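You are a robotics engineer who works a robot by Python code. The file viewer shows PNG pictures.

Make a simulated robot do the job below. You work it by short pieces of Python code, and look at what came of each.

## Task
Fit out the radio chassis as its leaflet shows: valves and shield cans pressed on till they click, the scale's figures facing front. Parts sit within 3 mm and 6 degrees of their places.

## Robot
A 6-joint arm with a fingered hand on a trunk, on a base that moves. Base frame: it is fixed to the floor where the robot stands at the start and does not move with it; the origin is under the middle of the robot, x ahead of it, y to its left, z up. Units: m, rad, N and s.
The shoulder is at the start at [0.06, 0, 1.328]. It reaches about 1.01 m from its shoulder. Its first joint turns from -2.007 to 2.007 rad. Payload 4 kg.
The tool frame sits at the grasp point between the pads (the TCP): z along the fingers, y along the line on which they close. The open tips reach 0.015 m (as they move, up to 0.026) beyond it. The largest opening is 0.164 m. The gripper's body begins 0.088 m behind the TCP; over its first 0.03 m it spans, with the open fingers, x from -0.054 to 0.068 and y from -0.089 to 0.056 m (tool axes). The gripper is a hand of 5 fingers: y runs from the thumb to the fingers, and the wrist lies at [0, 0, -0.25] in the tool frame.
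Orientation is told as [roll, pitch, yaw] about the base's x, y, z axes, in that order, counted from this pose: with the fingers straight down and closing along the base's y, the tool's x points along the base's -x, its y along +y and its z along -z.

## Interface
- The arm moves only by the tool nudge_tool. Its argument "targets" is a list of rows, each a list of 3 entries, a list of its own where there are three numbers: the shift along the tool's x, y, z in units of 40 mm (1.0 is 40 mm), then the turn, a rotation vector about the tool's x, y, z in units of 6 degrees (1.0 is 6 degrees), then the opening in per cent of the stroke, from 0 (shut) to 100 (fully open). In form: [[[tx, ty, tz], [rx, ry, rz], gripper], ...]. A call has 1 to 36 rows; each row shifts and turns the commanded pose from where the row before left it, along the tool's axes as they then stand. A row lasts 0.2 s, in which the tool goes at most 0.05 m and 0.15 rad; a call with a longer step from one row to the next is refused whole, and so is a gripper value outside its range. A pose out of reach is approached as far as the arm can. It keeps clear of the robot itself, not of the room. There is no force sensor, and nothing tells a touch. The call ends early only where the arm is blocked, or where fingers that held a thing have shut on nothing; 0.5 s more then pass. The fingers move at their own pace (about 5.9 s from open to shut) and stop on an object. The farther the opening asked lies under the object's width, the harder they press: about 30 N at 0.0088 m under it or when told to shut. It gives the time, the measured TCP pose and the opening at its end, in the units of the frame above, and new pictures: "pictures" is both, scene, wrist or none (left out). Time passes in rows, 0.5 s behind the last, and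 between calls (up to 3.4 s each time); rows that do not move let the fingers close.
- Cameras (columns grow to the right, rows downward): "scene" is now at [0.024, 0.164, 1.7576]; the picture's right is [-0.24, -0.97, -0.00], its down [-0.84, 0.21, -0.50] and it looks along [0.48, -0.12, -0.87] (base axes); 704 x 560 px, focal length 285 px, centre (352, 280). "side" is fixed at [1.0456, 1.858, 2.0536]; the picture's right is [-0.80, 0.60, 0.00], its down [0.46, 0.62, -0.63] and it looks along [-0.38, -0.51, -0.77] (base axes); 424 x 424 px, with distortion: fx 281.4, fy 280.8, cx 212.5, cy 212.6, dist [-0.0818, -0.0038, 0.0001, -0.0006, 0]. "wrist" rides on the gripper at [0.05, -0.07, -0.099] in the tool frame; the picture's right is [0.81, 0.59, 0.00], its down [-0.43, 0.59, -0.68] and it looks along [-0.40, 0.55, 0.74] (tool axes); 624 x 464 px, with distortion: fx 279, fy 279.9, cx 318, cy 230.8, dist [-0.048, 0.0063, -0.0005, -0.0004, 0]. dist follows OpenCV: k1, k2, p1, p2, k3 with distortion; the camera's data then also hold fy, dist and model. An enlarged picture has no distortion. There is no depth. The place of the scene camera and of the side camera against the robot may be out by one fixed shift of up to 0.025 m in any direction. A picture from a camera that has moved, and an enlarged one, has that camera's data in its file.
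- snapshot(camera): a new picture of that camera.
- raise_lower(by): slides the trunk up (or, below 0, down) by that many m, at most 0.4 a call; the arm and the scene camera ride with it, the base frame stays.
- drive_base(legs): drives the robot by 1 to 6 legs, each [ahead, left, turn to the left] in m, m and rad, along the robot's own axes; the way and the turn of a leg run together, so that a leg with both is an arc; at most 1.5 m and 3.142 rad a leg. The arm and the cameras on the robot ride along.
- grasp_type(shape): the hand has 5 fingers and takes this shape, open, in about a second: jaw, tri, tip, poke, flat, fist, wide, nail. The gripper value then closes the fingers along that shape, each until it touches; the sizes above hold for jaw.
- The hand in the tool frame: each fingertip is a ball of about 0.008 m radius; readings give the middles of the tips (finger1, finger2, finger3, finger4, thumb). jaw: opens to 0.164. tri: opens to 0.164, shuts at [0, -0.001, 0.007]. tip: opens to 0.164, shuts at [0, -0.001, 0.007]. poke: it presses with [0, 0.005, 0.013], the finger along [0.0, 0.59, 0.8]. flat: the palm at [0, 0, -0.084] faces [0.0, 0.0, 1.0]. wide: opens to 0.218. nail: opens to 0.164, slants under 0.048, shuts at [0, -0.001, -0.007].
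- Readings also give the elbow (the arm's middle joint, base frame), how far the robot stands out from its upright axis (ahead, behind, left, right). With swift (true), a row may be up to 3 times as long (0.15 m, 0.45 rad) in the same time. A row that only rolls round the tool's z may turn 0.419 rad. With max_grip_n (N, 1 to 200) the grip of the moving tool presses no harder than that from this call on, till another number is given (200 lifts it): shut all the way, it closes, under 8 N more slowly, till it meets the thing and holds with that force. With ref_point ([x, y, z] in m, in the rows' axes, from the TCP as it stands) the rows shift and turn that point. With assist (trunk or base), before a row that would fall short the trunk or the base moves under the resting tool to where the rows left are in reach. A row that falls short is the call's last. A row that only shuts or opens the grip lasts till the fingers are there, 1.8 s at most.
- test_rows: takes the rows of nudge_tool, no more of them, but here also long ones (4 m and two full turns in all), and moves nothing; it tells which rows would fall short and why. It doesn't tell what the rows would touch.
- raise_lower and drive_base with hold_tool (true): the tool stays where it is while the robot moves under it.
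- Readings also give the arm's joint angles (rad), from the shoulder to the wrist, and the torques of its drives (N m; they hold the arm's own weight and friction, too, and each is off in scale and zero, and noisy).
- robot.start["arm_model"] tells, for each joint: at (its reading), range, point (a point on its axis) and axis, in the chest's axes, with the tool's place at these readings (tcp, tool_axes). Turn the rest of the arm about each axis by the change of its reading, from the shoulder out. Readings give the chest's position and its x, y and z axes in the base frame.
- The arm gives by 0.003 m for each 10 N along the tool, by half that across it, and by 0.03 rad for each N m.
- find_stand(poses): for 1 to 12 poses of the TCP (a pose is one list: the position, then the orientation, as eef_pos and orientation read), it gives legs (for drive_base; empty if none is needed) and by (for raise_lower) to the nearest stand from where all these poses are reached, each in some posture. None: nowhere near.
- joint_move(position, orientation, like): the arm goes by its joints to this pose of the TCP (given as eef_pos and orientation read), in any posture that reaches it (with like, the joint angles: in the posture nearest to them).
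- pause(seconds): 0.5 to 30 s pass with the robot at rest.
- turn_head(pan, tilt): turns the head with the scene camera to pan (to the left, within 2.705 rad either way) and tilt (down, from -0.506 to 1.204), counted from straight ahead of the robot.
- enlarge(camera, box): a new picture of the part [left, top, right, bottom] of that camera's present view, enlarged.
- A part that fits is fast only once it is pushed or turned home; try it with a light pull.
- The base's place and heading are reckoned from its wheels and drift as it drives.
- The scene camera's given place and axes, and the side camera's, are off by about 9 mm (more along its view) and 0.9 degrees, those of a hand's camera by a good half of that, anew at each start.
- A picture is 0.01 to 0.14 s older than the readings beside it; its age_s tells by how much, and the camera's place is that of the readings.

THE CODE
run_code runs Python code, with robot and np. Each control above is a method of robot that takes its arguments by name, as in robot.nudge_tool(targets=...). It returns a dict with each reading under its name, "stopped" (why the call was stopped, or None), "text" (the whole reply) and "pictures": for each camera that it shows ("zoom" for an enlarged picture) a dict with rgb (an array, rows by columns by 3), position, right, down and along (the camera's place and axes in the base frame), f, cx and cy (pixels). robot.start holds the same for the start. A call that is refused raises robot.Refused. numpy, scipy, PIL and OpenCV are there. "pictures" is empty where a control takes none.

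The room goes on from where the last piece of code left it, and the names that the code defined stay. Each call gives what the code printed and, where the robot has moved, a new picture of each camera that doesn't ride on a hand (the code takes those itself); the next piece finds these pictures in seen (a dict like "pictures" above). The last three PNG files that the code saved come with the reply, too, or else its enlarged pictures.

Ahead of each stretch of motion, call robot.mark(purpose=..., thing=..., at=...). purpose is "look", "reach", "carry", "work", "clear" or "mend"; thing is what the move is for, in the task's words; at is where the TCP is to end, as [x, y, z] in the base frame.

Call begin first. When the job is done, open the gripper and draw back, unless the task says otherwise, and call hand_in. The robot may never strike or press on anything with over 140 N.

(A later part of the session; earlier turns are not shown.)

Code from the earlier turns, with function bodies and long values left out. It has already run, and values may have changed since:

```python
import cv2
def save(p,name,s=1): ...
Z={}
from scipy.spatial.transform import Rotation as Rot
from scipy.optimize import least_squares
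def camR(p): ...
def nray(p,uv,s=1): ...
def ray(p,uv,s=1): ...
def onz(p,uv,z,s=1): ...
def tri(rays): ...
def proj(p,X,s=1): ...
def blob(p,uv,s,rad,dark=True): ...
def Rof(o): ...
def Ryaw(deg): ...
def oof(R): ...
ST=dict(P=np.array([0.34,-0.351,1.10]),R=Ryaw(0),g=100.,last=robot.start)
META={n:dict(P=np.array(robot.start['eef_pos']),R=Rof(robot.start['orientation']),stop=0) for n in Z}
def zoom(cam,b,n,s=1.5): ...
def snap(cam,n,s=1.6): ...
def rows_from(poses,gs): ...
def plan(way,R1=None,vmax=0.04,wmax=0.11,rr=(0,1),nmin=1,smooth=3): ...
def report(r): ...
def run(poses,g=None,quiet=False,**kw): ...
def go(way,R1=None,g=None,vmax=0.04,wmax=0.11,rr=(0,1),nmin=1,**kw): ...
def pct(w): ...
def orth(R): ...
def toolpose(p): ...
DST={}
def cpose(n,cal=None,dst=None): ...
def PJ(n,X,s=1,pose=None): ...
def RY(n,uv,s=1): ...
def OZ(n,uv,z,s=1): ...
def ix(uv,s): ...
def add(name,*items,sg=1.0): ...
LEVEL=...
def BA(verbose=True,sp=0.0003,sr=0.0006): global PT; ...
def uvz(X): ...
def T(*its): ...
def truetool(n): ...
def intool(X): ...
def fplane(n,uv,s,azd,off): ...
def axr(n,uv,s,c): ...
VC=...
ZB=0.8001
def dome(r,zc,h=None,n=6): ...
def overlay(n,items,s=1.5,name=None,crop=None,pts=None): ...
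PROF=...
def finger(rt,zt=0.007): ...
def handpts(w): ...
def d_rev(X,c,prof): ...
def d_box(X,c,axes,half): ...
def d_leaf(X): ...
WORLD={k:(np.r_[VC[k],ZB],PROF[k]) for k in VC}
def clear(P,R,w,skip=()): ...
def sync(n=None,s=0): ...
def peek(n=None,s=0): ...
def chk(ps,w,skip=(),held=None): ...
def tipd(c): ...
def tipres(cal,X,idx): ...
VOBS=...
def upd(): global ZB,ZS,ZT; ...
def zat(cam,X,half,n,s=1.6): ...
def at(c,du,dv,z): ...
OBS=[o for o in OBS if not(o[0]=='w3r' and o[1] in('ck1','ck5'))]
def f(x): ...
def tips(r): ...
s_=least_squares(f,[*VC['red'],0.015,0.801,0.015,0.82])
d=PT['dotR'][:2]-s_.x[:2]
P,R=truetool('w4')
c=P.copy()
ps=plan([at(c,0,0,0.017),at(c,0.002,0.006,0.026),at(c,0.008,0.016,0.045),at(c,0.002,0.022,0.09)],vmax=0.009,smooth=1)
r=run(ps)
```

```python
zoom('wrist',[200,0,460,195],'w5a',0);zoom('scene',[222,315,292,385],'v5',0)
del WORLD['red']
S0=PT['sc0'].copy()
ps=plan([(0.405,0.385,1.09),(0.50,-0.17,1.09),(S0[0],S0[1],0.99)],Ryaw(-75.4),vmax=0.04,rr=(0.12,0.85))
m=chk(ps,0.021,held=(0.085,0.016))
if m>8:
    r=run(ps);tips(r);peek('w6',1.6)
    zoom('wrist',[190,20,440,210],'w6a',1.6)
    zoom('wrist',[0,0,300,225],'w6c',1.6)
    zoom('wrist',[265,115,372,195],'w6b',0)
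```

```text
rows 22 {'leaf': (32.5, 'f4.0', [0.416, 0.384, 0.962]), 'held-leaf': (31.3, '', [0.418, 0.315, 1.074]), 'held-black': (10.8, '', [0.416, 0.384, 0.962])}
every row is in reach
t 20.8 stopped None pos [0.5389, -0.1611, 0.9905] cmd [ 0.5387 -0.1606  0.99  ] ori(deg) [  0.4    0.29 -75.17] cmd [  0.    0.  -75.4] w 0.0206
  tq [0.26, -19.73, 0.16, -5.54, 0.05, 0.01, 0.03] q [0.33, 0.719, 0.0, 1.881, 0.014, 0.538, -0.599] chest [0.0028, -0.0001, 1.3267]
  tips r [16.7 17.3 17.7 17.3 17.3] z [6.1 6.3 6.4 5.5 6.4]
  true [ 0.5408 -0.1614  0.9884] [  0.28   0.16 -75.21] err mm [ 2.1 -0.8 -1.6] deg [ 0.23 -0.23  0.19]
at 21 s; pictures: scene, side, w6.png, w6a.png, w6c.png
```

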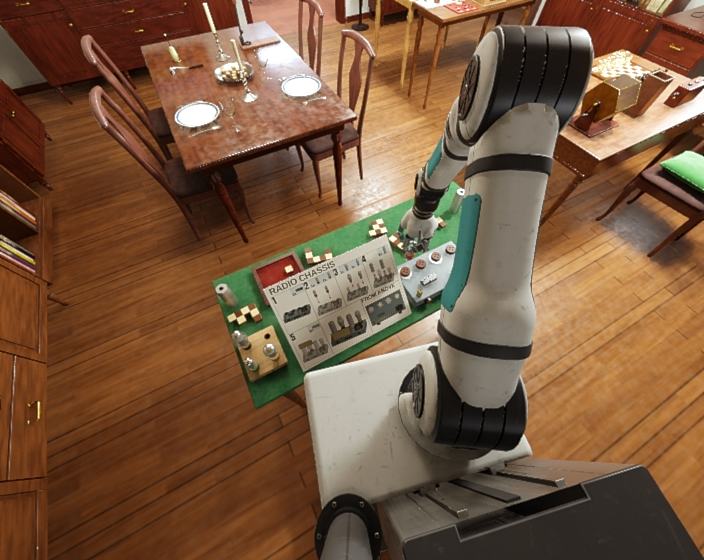

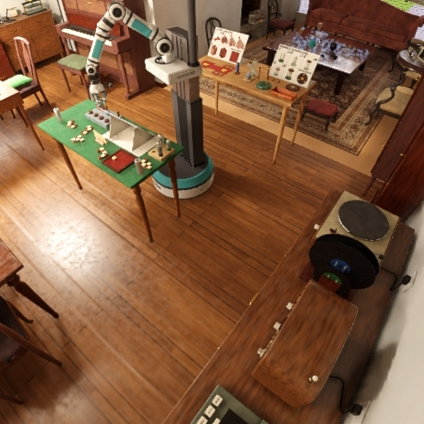

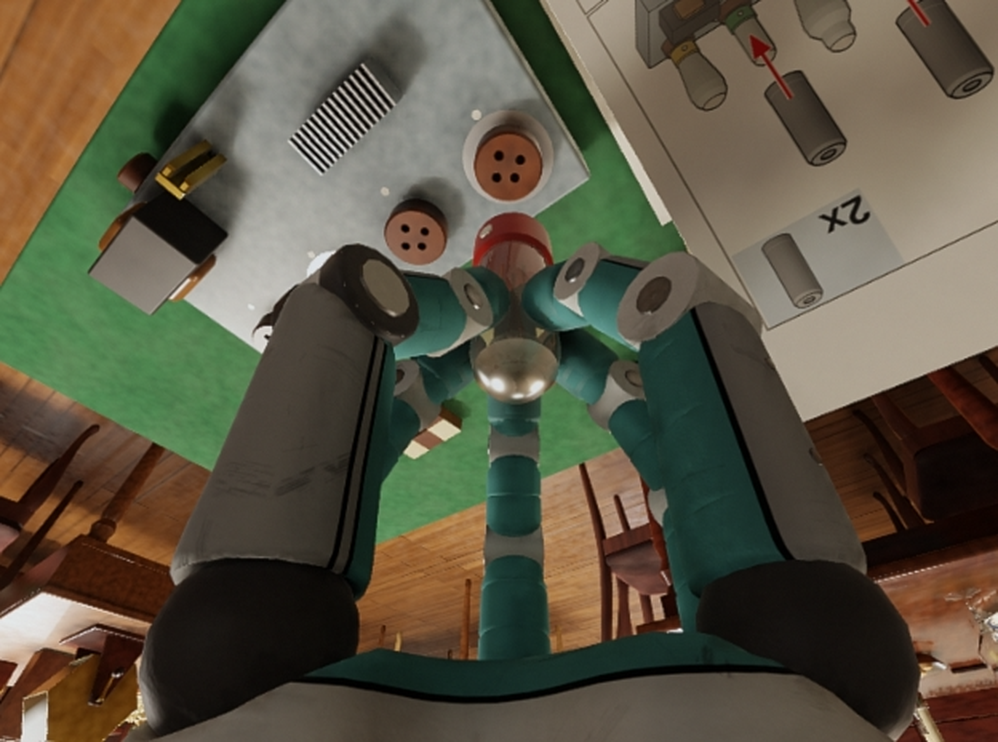

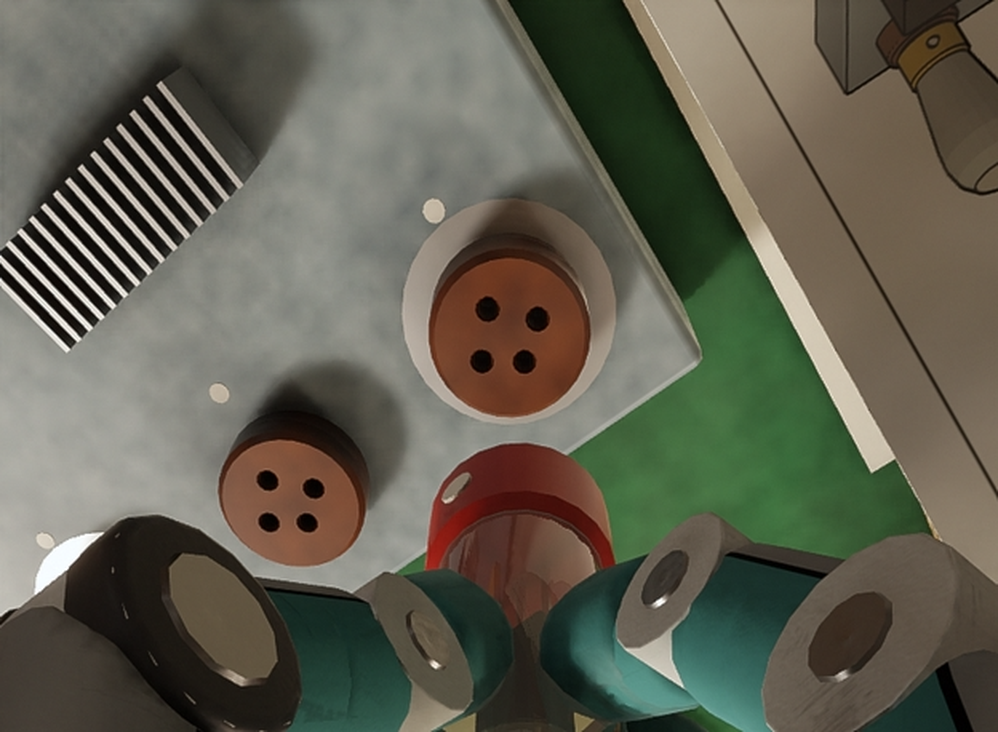

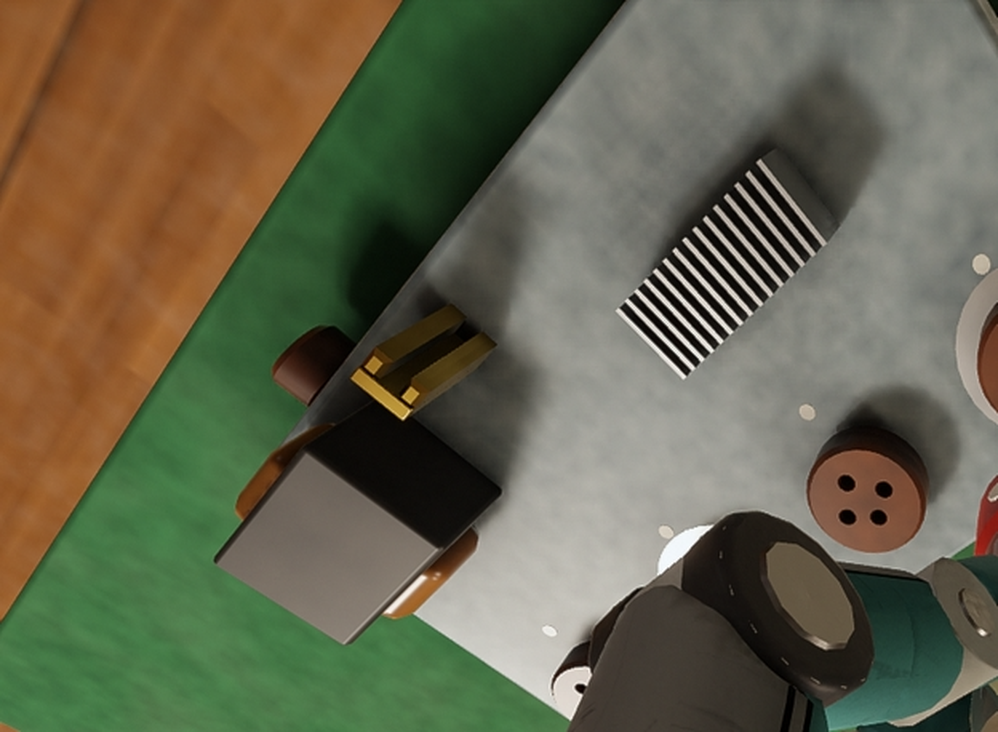

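```python
def autoobs(n,skip=(),search=0.004,minq=0.82,verbose=True):
    global OBS
    p=Z[n];im=np.asarray(p['rgb']).astype(np.float32);H,W=im.shape[:2];found={}
    a=np.linspace(0,2*np.pi,33)[:-1]
    for k in [f'h{i}{j}' for i in range(4) for j in range(4)]+[f'd{i}' for i in range(4)]:
        if k[:2] in skip or k in skip: continue
        X=PT[k] if k in PT else PT['h2'+k[2]]*2-PT['h1'+k[2]]
        dark=k[0]=='h';rad=0.0026 if dark else 0.0025
        q=PJ(n,X);E=PJ(n,X+np.stack([np.cos(a),np.sin(a),0*a],1)*rad)-q;rp=np.linalg.norm(E,axis=1).max()
        h=int(rp*1.45)+1;S=int(rp*search/rad)+2;u,v=int(round(q[0])),int(round(q[1]))
        if u-h-S<0 or v-h-S<0 or u+h+S+1>W or v+h+S+1>H: continue
        t=np.zeros(((2*h+1)*8,)*2,np.float32);cv2.fillPoly(t,[np.round(((E+h+0.5)*8-0.5)*16).astype(np.int32)],1.,shift=4)
        t=cv2.GaussianBlur(cv2.resize(t,(2*h+1,)*2,interpolation=cv2.INTER_AREA),(0,0),0.6)
        g=im[v-h-S:v+h+S+1,u-h-S:u+h+S+1,0];cc=cv2.matchTemplate(np.ascontiguousarray(g),-t if dark else t,cv2.TM_CCOEFF_NORMED)
        j,i=np.unravel_index(cc.argmax(),cc.shape)
        if cc.max()<minq or min(i,j)==0 or max(i,j)==2*S: continue
        di=0.5*(cc[j,i-1]-cc[j,i+1])/(cc[j,i-1]-2*cc[j,i]+cc[j,i+1]);dj=0.5*(cc[j-1,i]-cc[j+1,i])/(cc[j-1,i]-2*cc[j,i]+cc[j+1,i])
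        found[k]=(np.array([u-S+i+di,v-S+j+dj]),q,cc.max(),rp/rad)
    OBS=[o for o in OBS if not(o[0]==n and o[1] in found)]+[(n,k,v[0],0.35) for k,v in found.items()]
    if verbose: print(n,{k:((v[0]-v[1])/v[3]*1000).round(1).tolist() for k,v in found.items()})
    return found
for n in('w6a','w6c','c1','w0c'): autoobs(n)
add('fLF',('w6c',(759,158),1.6),('w6a',(160,81),1.6),('c1',(476,711),1.5),('w0c',(731,429),1.5))
add('fLB',('w6c',(827,243),1.6),('w6a',(243,185),1.6),('c1',(419,636),1.5),('w0c',(691,469),1.5))
add('fRF',('w6c',(615,311),1.6),('c1',(687,601),1.5),('w0c',(586,346),1.5))
add('fRB',('w6c',(684,379),1.6),('w6a',(67,352),1.6),('c1',(628,529),1.5),('w0c',(550,385),1.5))
LEVEL.append(['fLF','fLB','fRF','fRB'])
add('blkBR',('w5b',(80,221),1.6),sg=3);add('blkBR',('w5r',(295,151),1.6),sg=2)
BA(2,sp=0.0009,sr=0.002);upd();print(ZB,ZS)
zoom('wrist',[265,55,372,135],'w6s',1.6)
zat('scene',np.r_[S0[:2],0.885],24,'c6',1.5)
zat('side',np.r_[S0[:2],0.885],18,'s6',2.4)
```

```text
w6a {'h00': [-1.7, 0.8], 'h01': [-1.7, 0.8], 'h02': [-1.8, 0.8], 'h03': [-1.7, 0.8], 'h10': [-1.4, 0.7], 'h11': [-1.5, 0.7], 'h12': [-1.4, 0.6], 'h13': [-1.5, 0.6], 'd0': [-1.8, 0.7], 'd1': [-1.3, 0.9]}
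w6c {'h10': [-1.4, 0.7], 'h11': [-1.5, 0.7], 'h12': [-1.5, 0.6], 'h13': [-1.4, 0.6], 'd1': [-1.4, 0.8], 'd3': [-1.0, 0.7]}
c1 {'h00': [-0.0, 0.0], 'h01': [0.0, 0.0], 'h02': [-0.0, 0.0], 'h03': [-0.0, 0.0], 'h10': [-0.0, -0.0], 'h11': [-0.0, 0.0], 'h12': [0.0, 0.0], 'h13': [0.0, 0.0], 'h20': [-0.0, 0.0], 'h21': [0.0, 0.0], 'h22': [-0.0, 0.0], 'h23': [0.0, 0.0], 'h30': [-0.0, 0.0], 'h31': [-0.0, 0.0], 'h32': [0.0, 0.1], 'h33': [0.0, 0.0], 'd1': [-0.0, -0.0], 'd3': [0.1, 0.0]}
w0c {'h00': [-0.0, 0.1], 'h01': [0.0, -0.0], 'h02': [0.0, 0.1], 'h03': [-0.0, 0.0], 'h10': [0.0, 0.0], 'h11': [0.1, 0.0], 'h12': [0.0, 0.0], 'h13': [-0.0, 0.0], 'h20': [-0.0, 0.1], 'h21': [-0.0, 0.0], 'h22': [0.1, 0.1], 'h23': [0.0, 0.1], 'h30': [-0.1, 0.0], 'h31': [-0.1, 0.0], 'd0': [0.3, -0.3], 'd1': [0.1, -0.1], 'd2': [0.4, -0.4], 'd3': [-0.1, -0.0]}
scene [ 0.0044  0.0026  0.0401  0.0095 -0.0078 -0.0065] +- [0.0023 0.0027 0.0016 0.0031 0.0025 0.0024]
side [-0.007   0.0011  0.0224 -0.0001  0.0091 -0.0021] +- [0.0062 0.0078 0.009  0.0045 0.0038 0.0025]
wrist [-0.0021  0.0013  0.0008  0.0017  0.0027 -0.0047] +- [0.0003 0.0004 0.0007 0.0021 0.0019 0.0016]
c1 26 0.17 []; valv 2 1.13 []; s2 10 0.56 []; w1v 7 0.92 []; canR 1 0.35 []; sc 1 1.12 []; w0 1 0.73 []; v0 11 0.44 []; sv 2 0.67 []; w1a 5 0.71 []; leaf 2 0.35 []; w0l 6 0.29 []; hand_c1 1 0.05 []; lab 1 0.11 []; w0s 1 0.02 []; w0c 25 0.25 [('fRF', 3.6)]; l2 3 0.2 []; w1b 5 0.19 []; l5 3 0.57 []; w2f 7 0.38 []; w2a 2 0.87 []; w3r 4 0.62 []; w2r 1 0.43 []; w3 2 0.73 []; w3b 1 0.57 []; w2 1 0.98 []; w4r 2 0.47 []; w4b 1 2.9 []; w4 2 0.36 []; w6a 13 0.21 []; w6c 10 0.28 []; w5b 1 0.19 []; w5r 1 0.17 []; 
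('scene', 0) [-0.      0.0001  0.0001  0.     -0.0004 -0.0003]
('scene', 1) [ 0.     -0.0001  0.      0.0003  0.0002  0.0001]
('wrist', 0) [-0.0005 -0.0007  0.0001  0.0007 -0.0001  0.0005]
('wrist', 1) [-0.0012  0.0005  0.0001 -0.001  -0.0013 -0.0011]
('wrist', 2) [-0.0002  0.     -0.0003 -0.0001 -0.0002 -0.0006]
('wrist', 3) [-0.0002  0.0002 -0.0005  0.0005 -0.0009  0.001 ]
('wrist', 4) [ 0.0007 -0.0008  0.0004  0.001   0.0012 -0.0005]
('wrist', 5) [ 0.0003 -0.      0.      0.      0.0005  0.0002]
('wrist', 6) [ 0.0006 -0.0003 -0.0009 -0.0003 -0.0001  0.0013]
0.7987354361895127 0.8361358619007123
at 21 s; pictures: w6s.png, c6.png, s6.png
```

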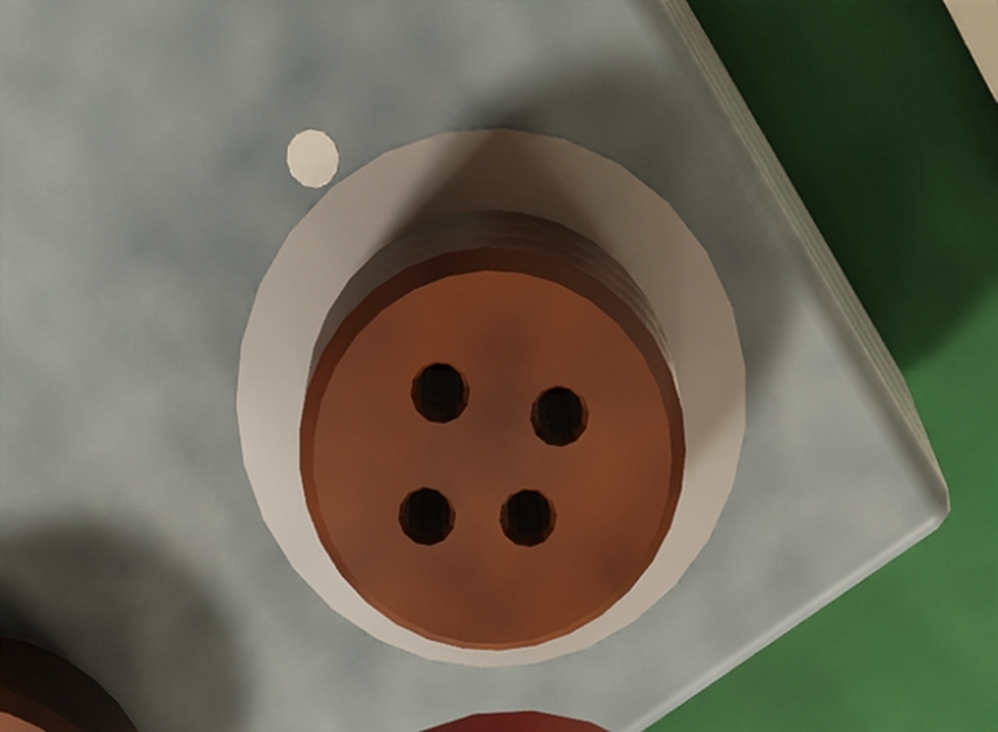

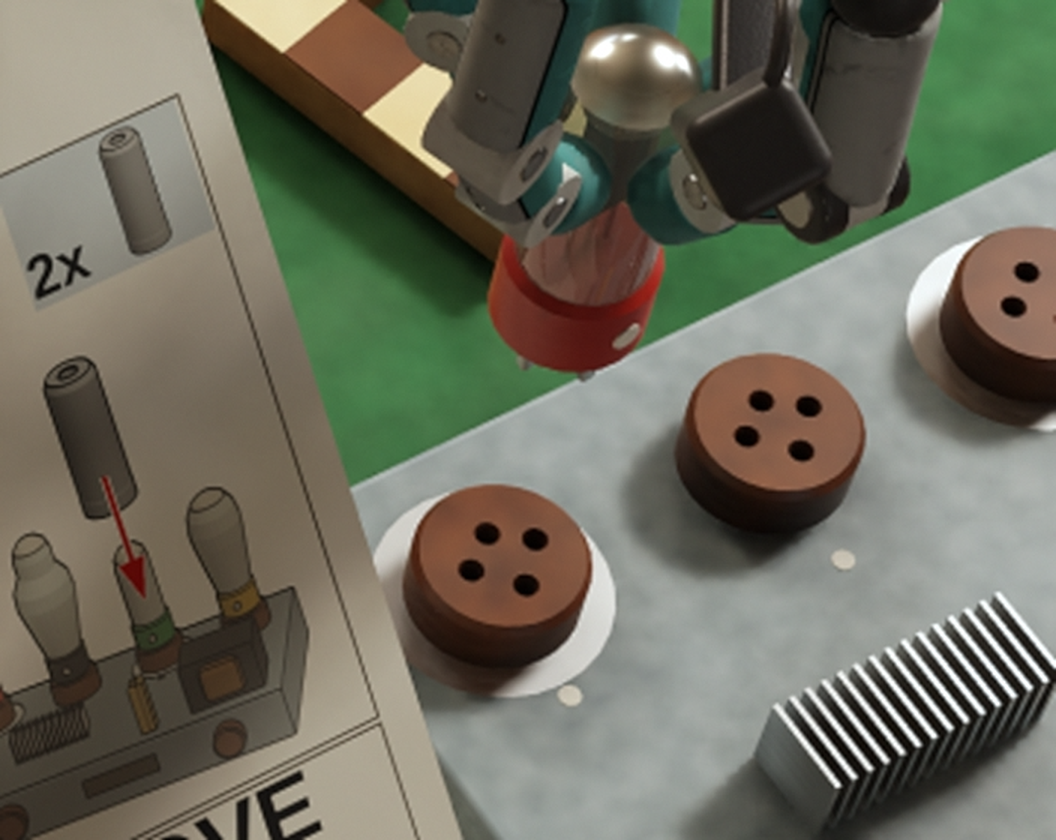

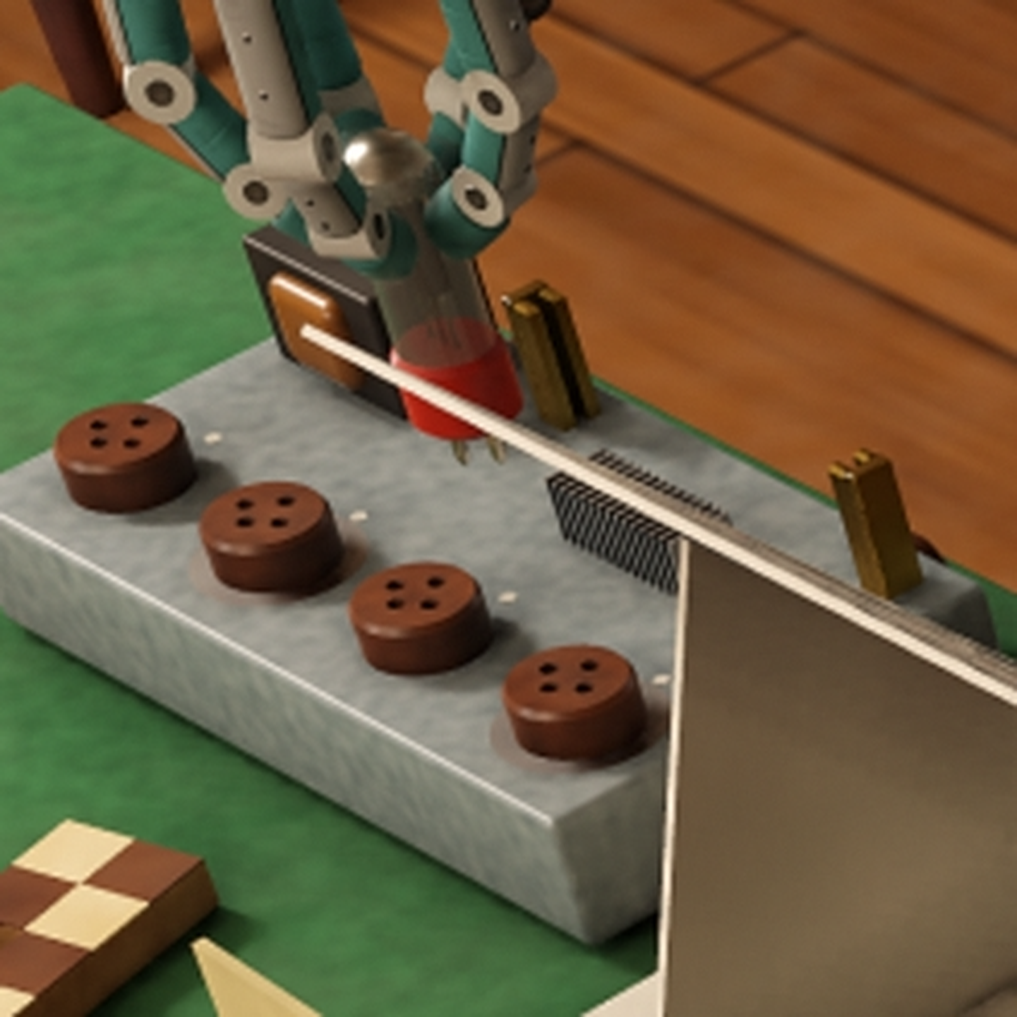

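```python
from scipy.ndimage import map_coordinates,gaussian_filter
for n in('w6s','c6'): autoobs(n)
autoobs('s6',search=0.003,minq=0.75)
OBS=[o for o in OBS if not(o[0]=='w0c' and o[1]=='fRF') and not o[1].startswith('sc0') and not o[1].startswith('sc1') and not o[1].startswith('sc2') and not o[1].startswith('sc3')]
add('LTR',('s6',(303,328),2.4));
add('dotR6',('c6',(626,335),1.5),('w6a',(456,486),1.6))
add('pinL6',('c6',(526,368),1.5),('s6',(502,461),2.4))
BA(1,sp=0.0009,sr=0.002);upd()
def edges(n,c,r,R=np.eye(3),az=(0,360),srch=0.0012,N=40,sig=1.0):
    im=gaussian_filter(np.asarray(Z[n]['rgb']).astype(float),(sig,sig,0));out=[]
    for a in np.radians(np.linspace(az[0],az[1],N)):
        e=R@[np.cos(a),np.sin(a),0];ts=np.linspace(-srch,srch,49)
        q=PJ(n,c+np.outer(r+ts,e));pr=np.stack([map_coordinates(im[...,k],[q[:,1],q[:,0]],order=1,mode='nearest') for k in range(3)],1)
        g=gaussian_filter(np.linalg.norm(np.gradient(pr,axis=0),axis=1),1.5);i=g.argmax()
        if 1<i<47: out.append(q[i])
    return np.array(out)
def circfit(n,uvs,z,c0,r0,fixr=False):
    X=np.array([OZ(n,uv,z)[:2] for uv in uvs])
    s=least_squares(lambda x:(np.linalg.norm(X-x[:2],axis=1)-(r0 if fixr else x[2]))*1000,[*c0[:2],r0],loss='soft_l1',f_scale=0.08,x_scale=0.001);return s.x,np.median(np.abs(s.fun)).round(3)
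HC=lambda i:np.mean([PT[f'h{i}{j}'] for j in range(4)],0)
pts=[(487,270),(532,273),(577,288),(615,315),(645,355),(665,400),(672,450),(662,520),(640,565),(605,605),(560,632),(500,645),(440,637),(390,613),(350,572),(322,520),(313,465),(322,405),(345,355),(385,308),(435,280)]
x,e=circfit('w6s',[ix(p,1.6) for p in pts],ZS,HC(0),0.0165);print(x,e)
E=edges('w6s',np.r_[x[:2],ZS],x[2],srch=0.0005);x,e=circfit('w6s',E,ZS,x,x[2]);print(x,e,len(E))
E=edges('w6s',np.r_[x[:2],PT['d0'][2]],0.0245,srch=0.001);x2,e=circfit('w6s',E,PT['d0'][2],x,0.024);print(x2,e,len(E))
dd=HC(0)-HC(2);TH=np.arctan2(-dd[0],dd[1]);print(np.degrees(TH),np.linalg.norm(dd));U=np.array([np.cos(TH),np.sin(TH),0]);V=np.array([-np.sin(TH),np.cos(TH),0])
for k in['h00','h01','h02','h03','d0']: print(k,uvz(PT[k]-np.r_[x[:2],ZS])*1000)
print('HC',uvz(HC(0)-np.r_[x[:2],ZS])*1000)
print(PT['dotR6'],PT['pinL6']);P,R=truetool('w6a');print(P,np.degrees(oof(R)))
```

```text
w6s {'h00': [-0.0, 0.1], 'h01': [-0.0, 0.1], 'h02': [-0.0, 0.1], 'h03': [-0.0, 0.1], 'd0': [-0.0, 0.1]}
c6 {'h00': [0.6, 0.0], 'h01': [0.5, 0.0], 'h02': [0.6, 0.0], 'h03': [0.5, 0.0], 'h10': [0.6, 0.0], 'h11': [0.6, -0.0], 'h12': [0.6, -0.0], 'h13': [0.6, 0.0], 'h21': [0.5, 0.0], 'd1': [0.5, -0.0]}
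s6 {'h00': [-0.7, -0.1], 'h01': [-0.6, -0.2], 'h02': [-0.8, 0.1], 'h03': [-0.5, -0.3], 'h10': [-0.8, -0.2], 'h11': [-1.0, -0.1], 'h12': [-0.9, 0.1], 'h13': [-0.6, -0.2], 'h20': [-0.7, -0.1], 'h21': [-0.7, -0.1], 'h22': [-1.0, 0.2], 'h23': [-0.9, -0.2], 'h30': [-0.6, -0.1], 'h31': [-0.9, 0.0], 'h32': [-0.8, 0.3], 'h33': [-0.9, 0.0], 'd1': [-0.5, -0.1], 'd2': [-0.4, -0.3], 'd3': [-0.6, 0.0]}
scene [ 0.0045  0.0023  0.0398  0.0091 -0.008  -0.0062] +- [0.0019 0.0024 0.0015 0.0027 0.0021 0.002 ]
side [-0.0047 -0.0008  0.0279 -0.0011  0.007  -0.0003] +- [0.0047 0.0052 0.0065 0.003  0.0027 0.0019]
wrist [-0.0021  0.0014  0.0008  0.0019  0.0029 -0.0044] +- [0.0003 0.0004 0.0007 0.0021 0.0018 0.0016]
c1 24 0.26 [('d2', 4.0)]; valv 2 1.18 []; s2 6 0.4 []; w1v 7 0.91 []; canR 1 0.11 []; sc 1 0.78 []; w0 1 0.4 []; v0 11 0.45 []; sv 2 0.72 []; w1a 5 0.67 []; leaf 2 0.39 []; w0l 6 0.37 []; hand_c1 1 0.05 []; lab 1 0.13 []; w0s 1 0.06 []; l2 3 0.2 []; w1b 5 0.25 []; l5 3 0.61 []; w2f 7 0.37 []; w2a 2 0.88 []; w3r 4 0.63 []; w2r 1 0.44 []; w3 2 0.74 []; w3b 1 0.57 []; w2 1 0.97 []; w4r 2 0.46 []; w4b 1 2.9 []; w4 2 0.37 []; w6a 14 0.34 []; w6c 10 0.3 []; w0c 21 0.36 []; w5b 1 0.21 []; w5r 1 0.18 []; w6s 5 0.25 []; c6 12 0.18 []; s6 21 0.59 []; 
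[ 0.539  -0.1613  0.0176] 0.044
[ 0.5389 -0.1614  0.0175] 0.029 25
[ 0.5385 -0.1613  0.0243] 0.463 20
15.012715867416718 0.13996307990512938
h00 [-8.4436 -0.0941  0.    ]
h01 [-0.033   7.8825  0.0254]
h02 [ 6.029  -0.0882 -0.0463]
h03 [-0.0096 -8.0884  0.0442]
d0 [-29.1563  -0.0149 -14.4325]
HC [-0.6143 -0.097   0.0058]
[ 0.5266 -0.1662  0.9319] [ 0.5388 -0.1543  0.9076]
[ 0.5402 -0.1607  0.9888] [  0.3077   0.1845 -75.2566]
at 21 s; pictures: none, as the robot has not moved
```

```python
SC=lambda i:HC(i)+0.0006*U
PINS=np.array([[0.00845,0],[0,-0.008],[-0.00605,0],[0,0.008]])  # valve frame: +x toward the dot
def vR(x): return Rot.from_rotvec([x[3],x[4],0]).as_matrix()@Rot.from_euler('z',x[5]).as_matrix()
def circres(n,uvs,c,r,R):
    o,Rc=cpose(n);p=Z[n];uvs=np.asarray(uvs,float)
    D=np.c_[(uvs[:,0]+.5-p['cx'])/p['f'],(uvs[:,1]+.5-p['cy'])/p['f'],np.ones(len(uvs))]@Rc.T@R;oo=R.T@(o-c)
    t=-oo[2]/D[:,2];X=oo[:2]+D[:,:2]*t[:,None];return np.linalg.norm(X,axis=1)-r
def ptres(n,uv,X):
    o,Rc=cpose(n);return (PJ(n,X)-uv)*((X-o)@Rc[:,2])/Z[n]['f']
def lineres(n,uvs,c,R):
    out=[]
    for uv in uvs:
        o,d=RY(n,uv);m=np.cross(d,R[:,2]);out.append(abs((o-c)@m)/np.linalg.norm(m))
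    return np.array(out)
zoom('wrist',[215,105,425,275],'w6r',0)
I=lambda pts,s:np.array([ix(p,s) for p in pts])
DATA=dict(b=[('w6b',I([(530,163),(585,173),(632,194),(668,220),(695,250),(720,305),(470,166),(425,181),(385,203),(355,228)],1.6),1),('c6',I([(488,305),(500,338),(530,360),(570,371),(610,366),(640,345)],1.5),0.5),('s6',I([(412,424),(440,437),(470,438),(522,405)],2.4),0.3)],
 t=[('w6b',I([(525,280),(582,288),(634,309),(678,340),(712,378),(738,425),(467,284),(412,301),(365,330),(325,375),(300,420)],1.6),1),('c6',I([(503,262),(518,293),(548,314),(585,320),(620,312),(648,292),(664,260)],1.5),0.4)])
DOT=[('w6b',ix((362,272),1.6),1),('c6',ix((626,335),1.5),0.7)]
PINO=[('c6',1,ix((526,368),1.5),0.3),('s6',1,ix((502,461),2.4),0.3),('s6',2,ix((464,465),2.4),0.3),('c6',0,ix((585,379),1.5),0.3)]
SIDE=[('w6r',I([(388,490),(627,485)],1.6),1),('s6',I([(378,290),(476,270),(346,165),(440,170)],2.4),0.3),('c6',I([(571,75),(700,70)],1.5),0.2)]
def f6(x):
    R=vR(x);c=x[:3];r1,r2,z2,rd,zd,zp,rg=x[6:];out=[]
    for n,uv,w in DATA['b']: out.append(circres(n,uv,c,r1,R)*w)
    for n,uv,w in DATA['t']: out.append(circres(n,uv,c+R[:,2]*z2,r2,R)*w)
    for n,uv,w in DOT: out.append(ptres(n,uv,c+R@[rd,0,zd])*w*2)
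    for n,j,uv,w in PINO: out.append(ptres(n,uv,c+R@[*PINS[j],zp])*w)
    for n,uv,w in SIDE: out.append((lineres(n,uv,c,R)-rg)*w)
    out.append([(r1-r2)*0.5,(rd-r1-0.0007)*0.5,x[3]*0.005,x[4]*0.005])
    return np.concatenate(out)*1000
s_=least_squares(f6,[0.5415,-0.162,0.921,0,0,TH+np.pi,0.0155,0.0155,0.017,0.0163,0.011,-0.013,0.013],x_scale=0.001)
x=s_.x;print(x[:3],np.degrees(x[3:6]),x[6:]);print(s_.fun.round(2))
def vover(n,x,s,m):
    R=vR(x);c=x[:3];overlay(n,[(c,[(m[0],0),(m[1],m[2])]+dome(0.013,0.066,n=3),R)],s,pts=[c+R@[m[3],0,m[4]]]+[c+R@[*p,m[5]] for p in PINS])
vover('w6b',x,1.6,x[6:]);vover('c6',x,1.5,x[6:]);vover('s6',x,2.4,x[6:])
P,R=truetool('w6a');print('in hand',R.T@(x[:3]-P),R.T@vR(x)[:,2]);print(SC(0))
```

```text
[ 0.5422 -0.1615  0.9214] [ -0.7039  -1.0999 199.6989] [ 0.0153  0.0151  0.0181  0.0155  0.0096 -0.0142  0.013 ]
[-0.09 -0.05 -0.01  0.09  0.16  0.07 -0.02 -0.08 -0.05 -0.02  0.03  0.09 -0.2  -0.18  0.08  0.36 -0.02  0.01  0.2   0.01 -0.07 -0.09 -0.14 -0.16
 -0.12  0.07  0.02  0.11  0.12 -0.01  0.05  0.14  0.3   0.28  0.01 -0.23 -0.22  0.15 -0.01  0.01  0.08  0.04 -0.16 -0.14 -0.22  0.25 -0.1  -0.05
 -0.16 -0.13  0.21  0.16  0.02  0.13 -0.47 -0.35 -0.37 -0.44  0.08 -0.22 -0.06 -0.1 ]
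in hand [-0.0015  0.0013  0.0674] [ 0.02   -0.0101 -0.9997]
[ 0.539  -0.1615  0.8358]
at 21 s; pictures: w6b_o.png, c6_o.png, s6_o.png
```

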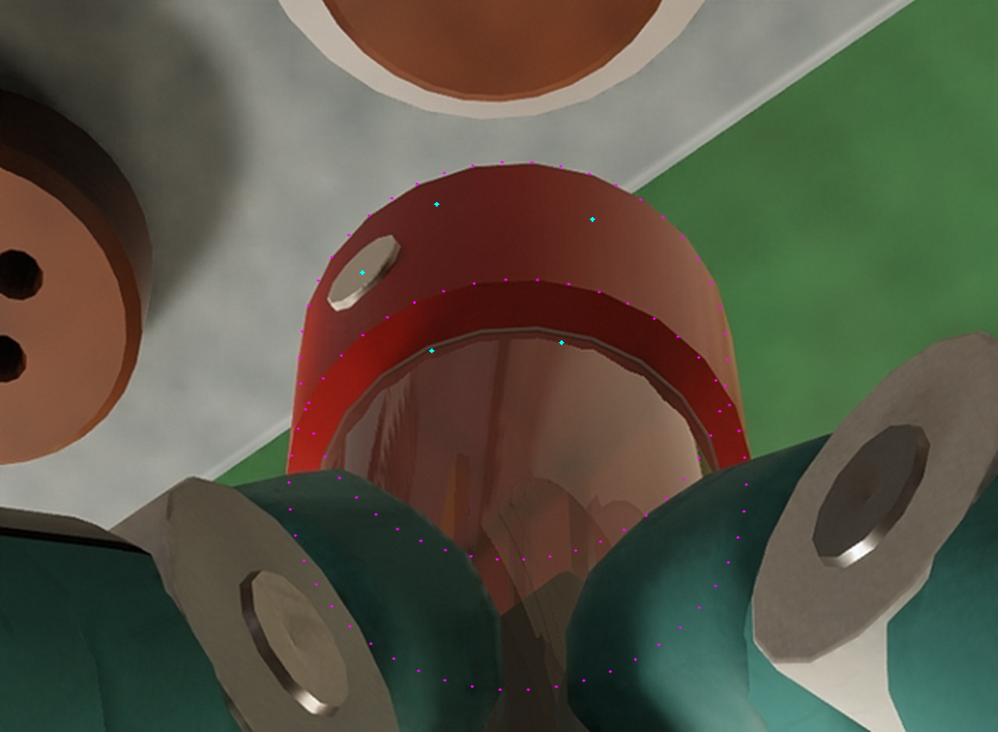

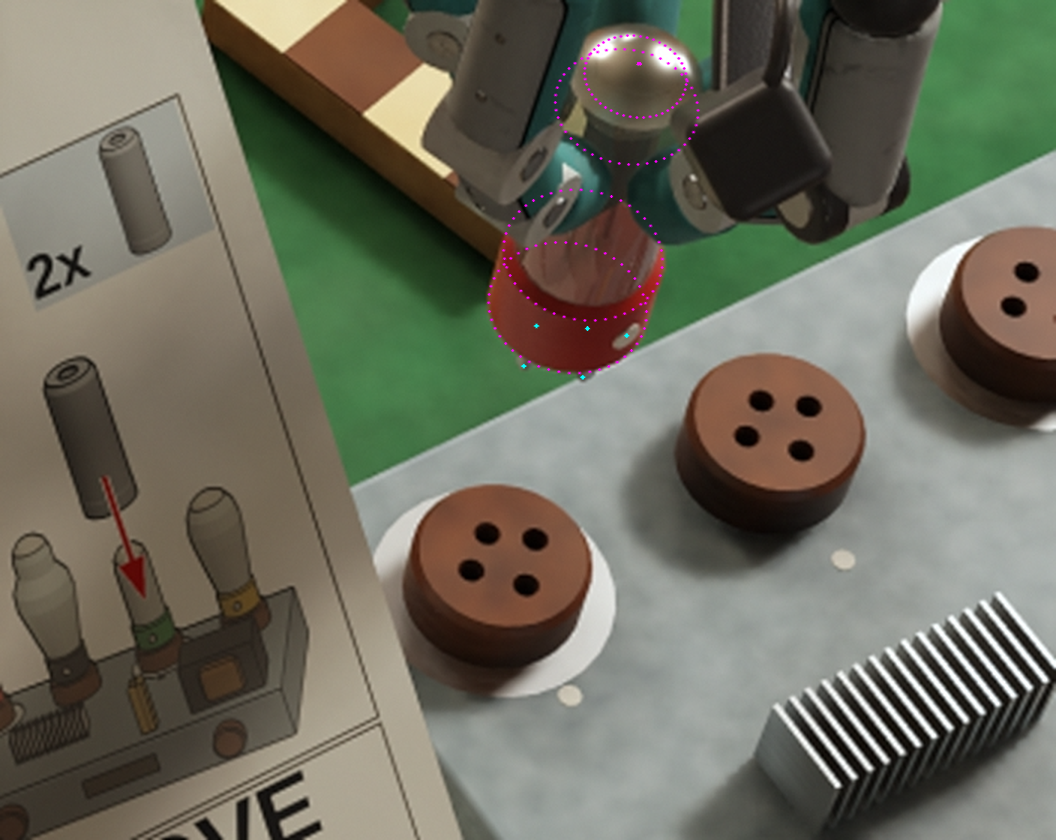

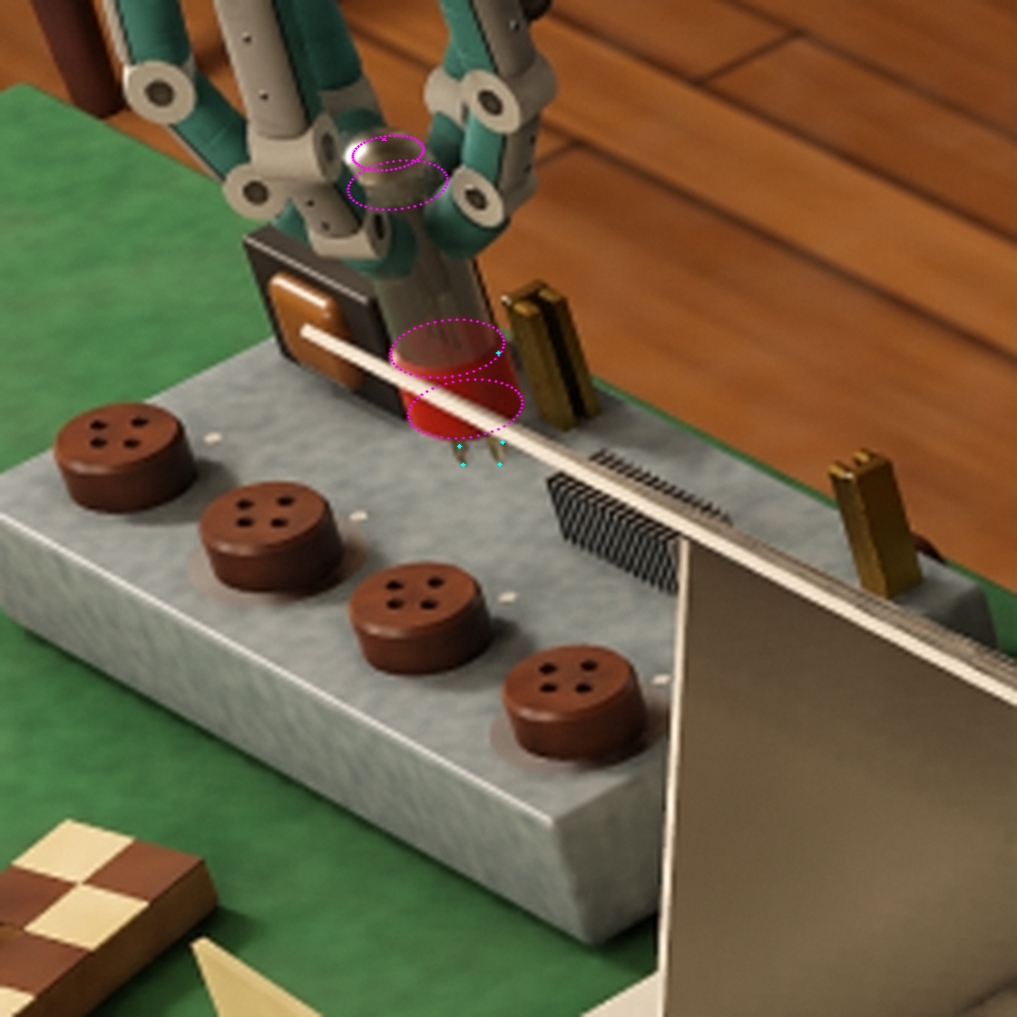

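```python
VM=x[6:].copy()
def sethold(x,n):
    P,R=truetool(n);ST['P'],ST['R']=P,R;ST['hp']=R.T@(x[:3]-P);ST['hR']=R.T@vR(x)
def toolfor(c,yaw):
    R=Rot.from_euler('z',yaw).as_matrix()@ST['hR'].T;return np.array(c)-R@ST['hp'],R
sethold(x,'w6a')
Pt,Rt=toolfor(SC(0)+[0,0,0.0142+0.004],TH+np.pi);print(Pt,np.degrees(oof(Rt)))
print(clear(*toolfor(SC(0),TH+np.pi),0.021),clear(*toolfor(SC(0),TH+np.pi),0.032))
ps=plan([Pt],Rt,vmax=0.014);m=chk(ps,0.021)
if m>3:
    r=run(ps);tips(r);peek('w7',0)
    zoom('wrist',[170,40,440,240],'w7a',0);zoom('wrist',[0,20,300,245],'w7c',0);zoom('wrist',[265,115,372,195],'w7b',0)
    zoom('wrist',[255,85,382,180],'w7s',1.6)
    zat('scene',np.r_[S0[:2],0.865],24,'c7',1.5)
    zat('side',np.r_[S0[:2],0.87],18,'s7',2.4)
```

```text
[ 0.5383 -0.1615  0.9214] [ -0.5769   1.1451 -79.9531]
{'leaf': (8.1, 'f1.1')} {'leaf': (4.7, 'f1.1')}
rows 8 {'leaf': (15.2, 'f1.1', [0.538, -0.162, 0.921])}
every row is in reach
t 22.7 stopped None pos [0.5346, -0.1625, 0.9229] cmd [ 0.5383 -0.1615  0.9214] ori(deg) [ -0.52   0.92 -80.04] cmd [ -0.58   1.15 -79.95] w 0.0207
  tq [0.33, -20.97, -0.42, -4.86, 0.11, -0.14, 0.1] q [0.335, 0.878, 0.0, 1.822, 0.024, 0.456, -0.532] chest [0.003, -0.0003, 1.3267]
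  tips r [16.7 17.3 17.7 17.3 17.3] z [6.5 6.3 6.4 5.5 6.4]
  true [ 0.5364 -0.1631  0.921 ] [ -0.49   1.   -79.96] err mm [-1.9 -1.6 -0.4] deg [-0.13 -0.11 -0.01]
at 23 s; pictures: scene, side, w7s.png, c7.png, s7.png
```

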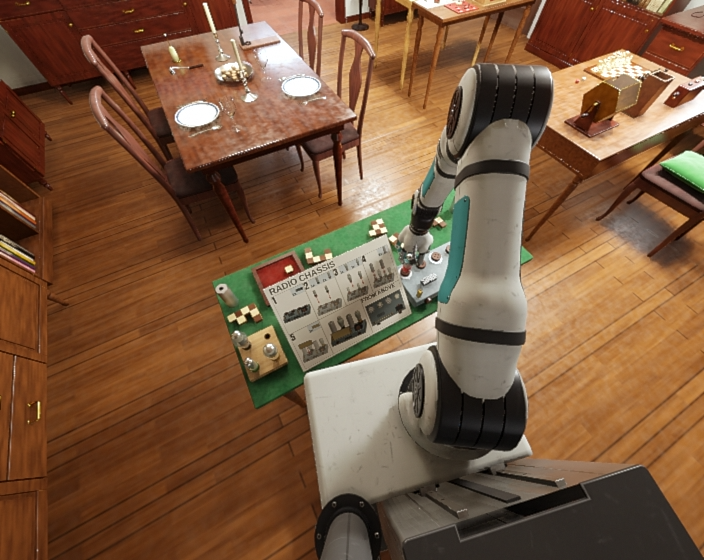

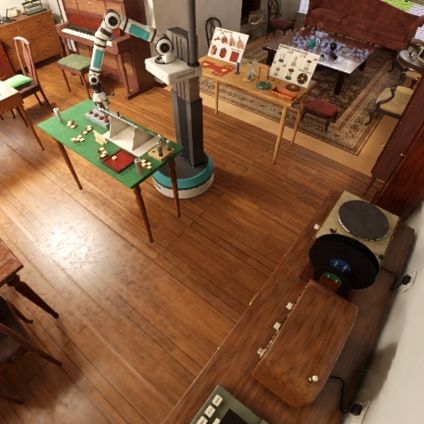

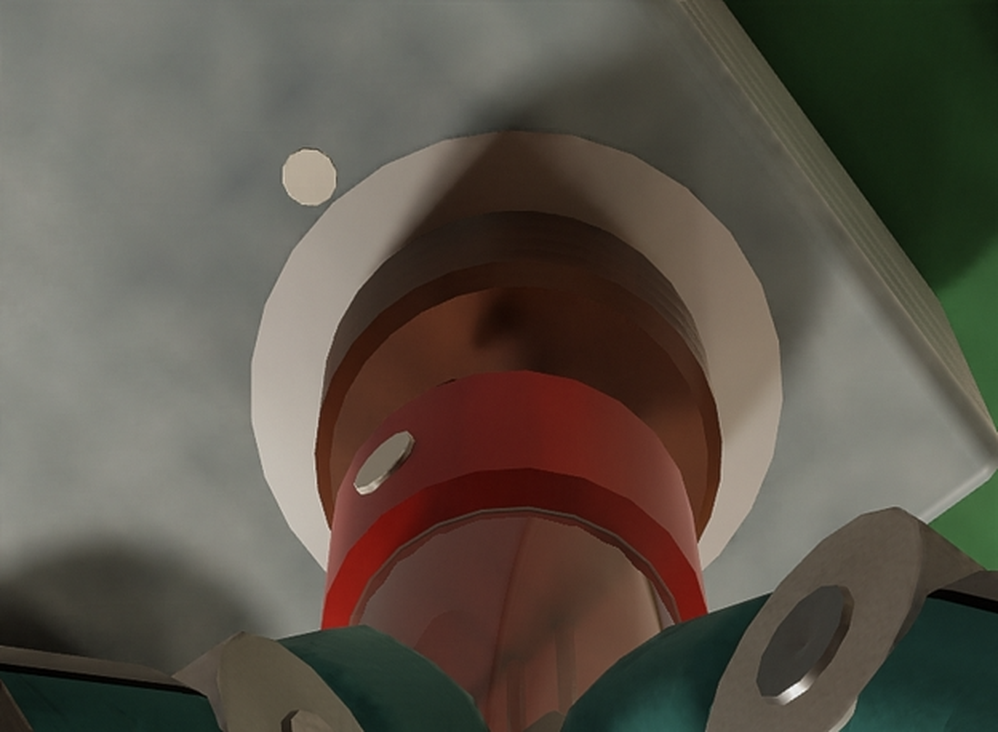

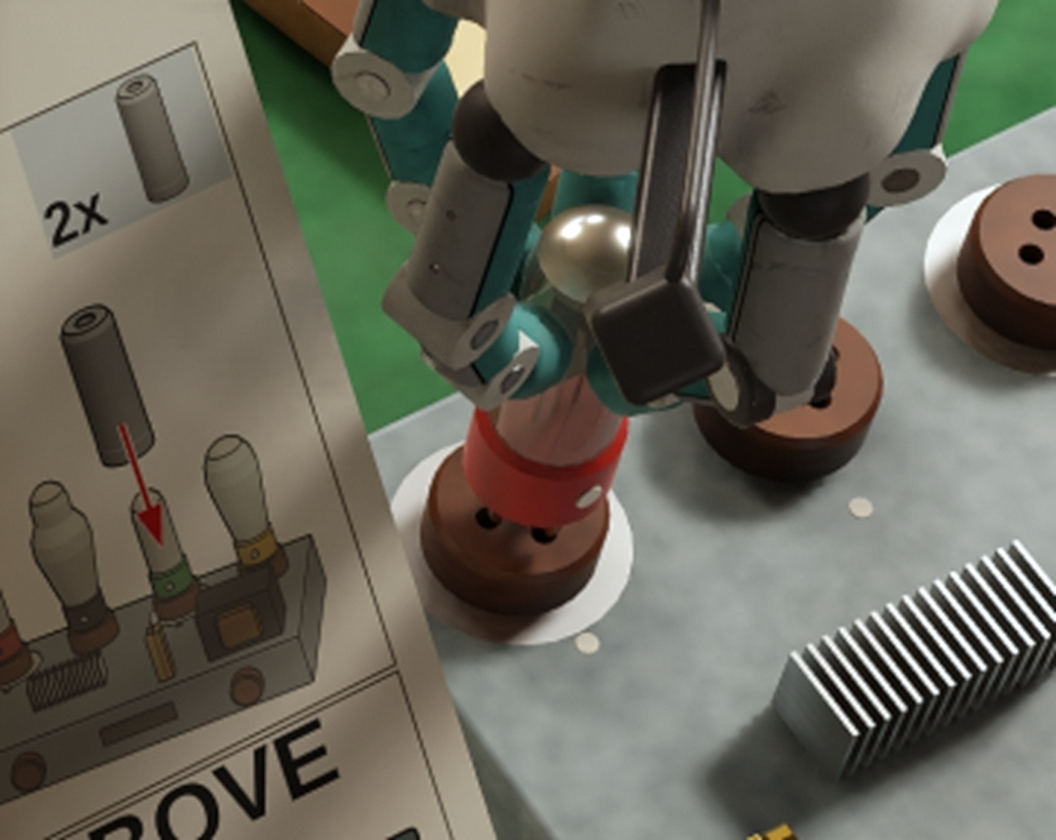

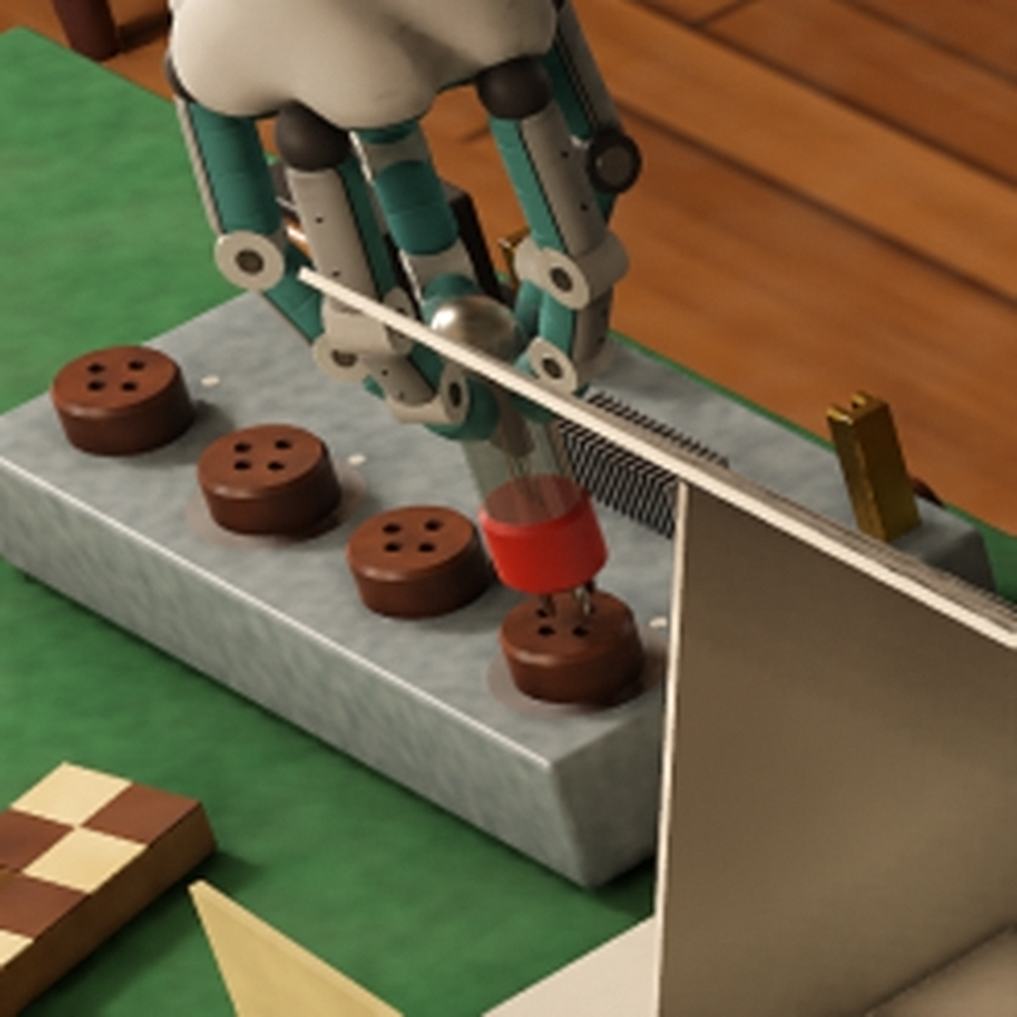

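```python
def locate(ns,sp=0.001,sr=0.002,verbose=True):
    key=(Z[ns[0]]['cam'],META[ns[0]]['stop']);ob=[o for o in OBS if o[0] in ns and o[1] in PT]
    def f(d):
        return np.concatenate([((PJ(o[0],PT[o[1]],1,cpose(o[0],None,{key:d}))-o[2])/o[3]) for o in ob]+[d/np.array([sp]*3+[sr]*3)])
    s=least_squares(f,np.zeros(6),x_scale=0.001,loss='soft_l1',f_scale=2);DST[key]=s.x
    if verbose: print(key,len(ob),s.x,'res',np.abs(s.fun[:-6]).mean().round(2) if ob else None,np.abs(s.fun[:-6]).max().round(2) if ob else None)
def patchobs(n,k,ref,half=0.006,search=0.004,minq=0.8):
    global OBS
    X=PT[k];res=0.0002;m=int(half/res);S=int(search/res)
    def rect(nn,h):
        g=np.arange(-h,h+1)*res;G=X+g[None,:,None]*np.array([1,0,0])+g[:,None,None]*np.array([0,1,0]);q=PJ(nn,G).astype(np.float32);H,W=Z[nn]['rgb'].shape[:2]
        if q.min()<0 or q[...,0].max()>W-1 or q[...,1].max()>H-1: return None
        return cv2.remap(np.asarray(Z[nn]['rgb']).astype(np.float32).mean(2),q[...,0],q[...,1],cv2.INTER_CUBIC)
    t,g=rect(ref,m),rect(n,m+S)
    if t is None or g is None: return
    cc=cv2.matchTemplate(g,t,cv2.TM_CCOEFF_NORMED);j,i=np.unravel_index(cc.argmax(),cc.shape)
    if cc.max()<minq or min(i,j)==0 or max(i,j)==2*S: return
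    di=0.5*(cc[j,i-1]-cc[j,i+1])/(cc[j,i-1]-2*cc[j,i]+cc[j,i+1]);dj=0.5*(cc[j-1,i]-cc[j+1,i])/(cc[j-1,i]-2*cc[j,i]+cc[j+1,i])
    d=np.array([i+di-S,j+dj-S,0])*res
    OBS=[o for o in OBS if not(o[0]==n and o[1]==k)]+[(n,k,PJ(n,X+d),0.6)]
    return (d[:2]*1000).round(1).tolist(),round(float(cc.max()),2)
FINS=['fLF','fLB','fRF','fRB']
def loc(ns,skip=(),verbose=True):
    for it,sr_ in enumerate([0.004,0.0015]):
        for n in ns:
            autoobs(n,skip,search=sr_,verbose=verbose and it==0)
            o={k:patchobs(n,k,'w6c' if Z[n]['cam']=='wrist' else 'c1',search=sr_) for k in FINS}
            if verbose and it==0: print('   ',{k:v for k,v in o.items() if v})
        locate(ns,verbose=it==1)
loc(['w7a','w7c','w7s'],skip=['h0']);loc(['c7'],skip=['h0','h1'])
def held(n):
    P,R=truetool(n);c=P+R@ST['hp'];Rv=R@ST['hR'];yaw=np.arctan2(Rv[1,0],Rv[0,0])%(2*np.pi);w=Rot.from_matrix(Rv@Rot.from_euler('z',-yaw).as_matrix()).as_rotvec()
    return np.r_[c,w[:2],yaw]
def rel(x,i):
    tip=x[:3]+vR(x)[:,2]*VM[5];print('base uvz mm',(uvz(x[:3]-SC(i))*1000).round(2),'tip',(uvz(tip-SC(i))*1000).round(2),'tilt',np.degrees(x[3:5]).round(2),'yaw',round((np.degrees(x[5]-TH))%360-180,2))
x=held('w7b');rel(x,0);print(truetool('w7b')[0]-ST['P'])
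vover('w7s',x,1.6,VM);vover('c7',x,1.5,VM);vover('s7',x,2.4,VM)
```

```text
w7a {'d0': [-1.2, 1.2]}
    {'fLF': ([0.6, -1.8], 0.97), 'fLB': ([0.6, -1.8], 0.98)}
w7c {}
    {'fLF': ([0.6, -1.7], 0.97), 'fLB': ([0.5, -1.7], 0.97), 'fRF': ([0.5, -1.5], 0.98), 'fRB': ([0.6, -1.6], 0.99)}
w7s {'d0': [-1.2, 1.2]}
    {}
('wrist', 7) 8 [ 0.0013 -0.0007 -0.0013  0.0003 -0.0002  0.0015] res 0.21 0.54
c7 {'d1': [0.4, 0.0]}
    {'fLF': ([-0.0, -0.3], 0.98), 'fLB': ([-0.3, -0.4], 0.99)}
('scene', 7) 3 [-0.     -0.0001  0.0001 -0.0001 -0.0003 -0.0001] res 0.17 0.38
base uvz mm [-2.32  0.69 18.29] tip [-2.3   0.67  4.12] tilt [-0.08 -0.12] yaw -0.08
[-0.0026  0.0002  0.0001]
at 23 s; pictures: w7s_o.png, c7_o.png, s7_o.png
```

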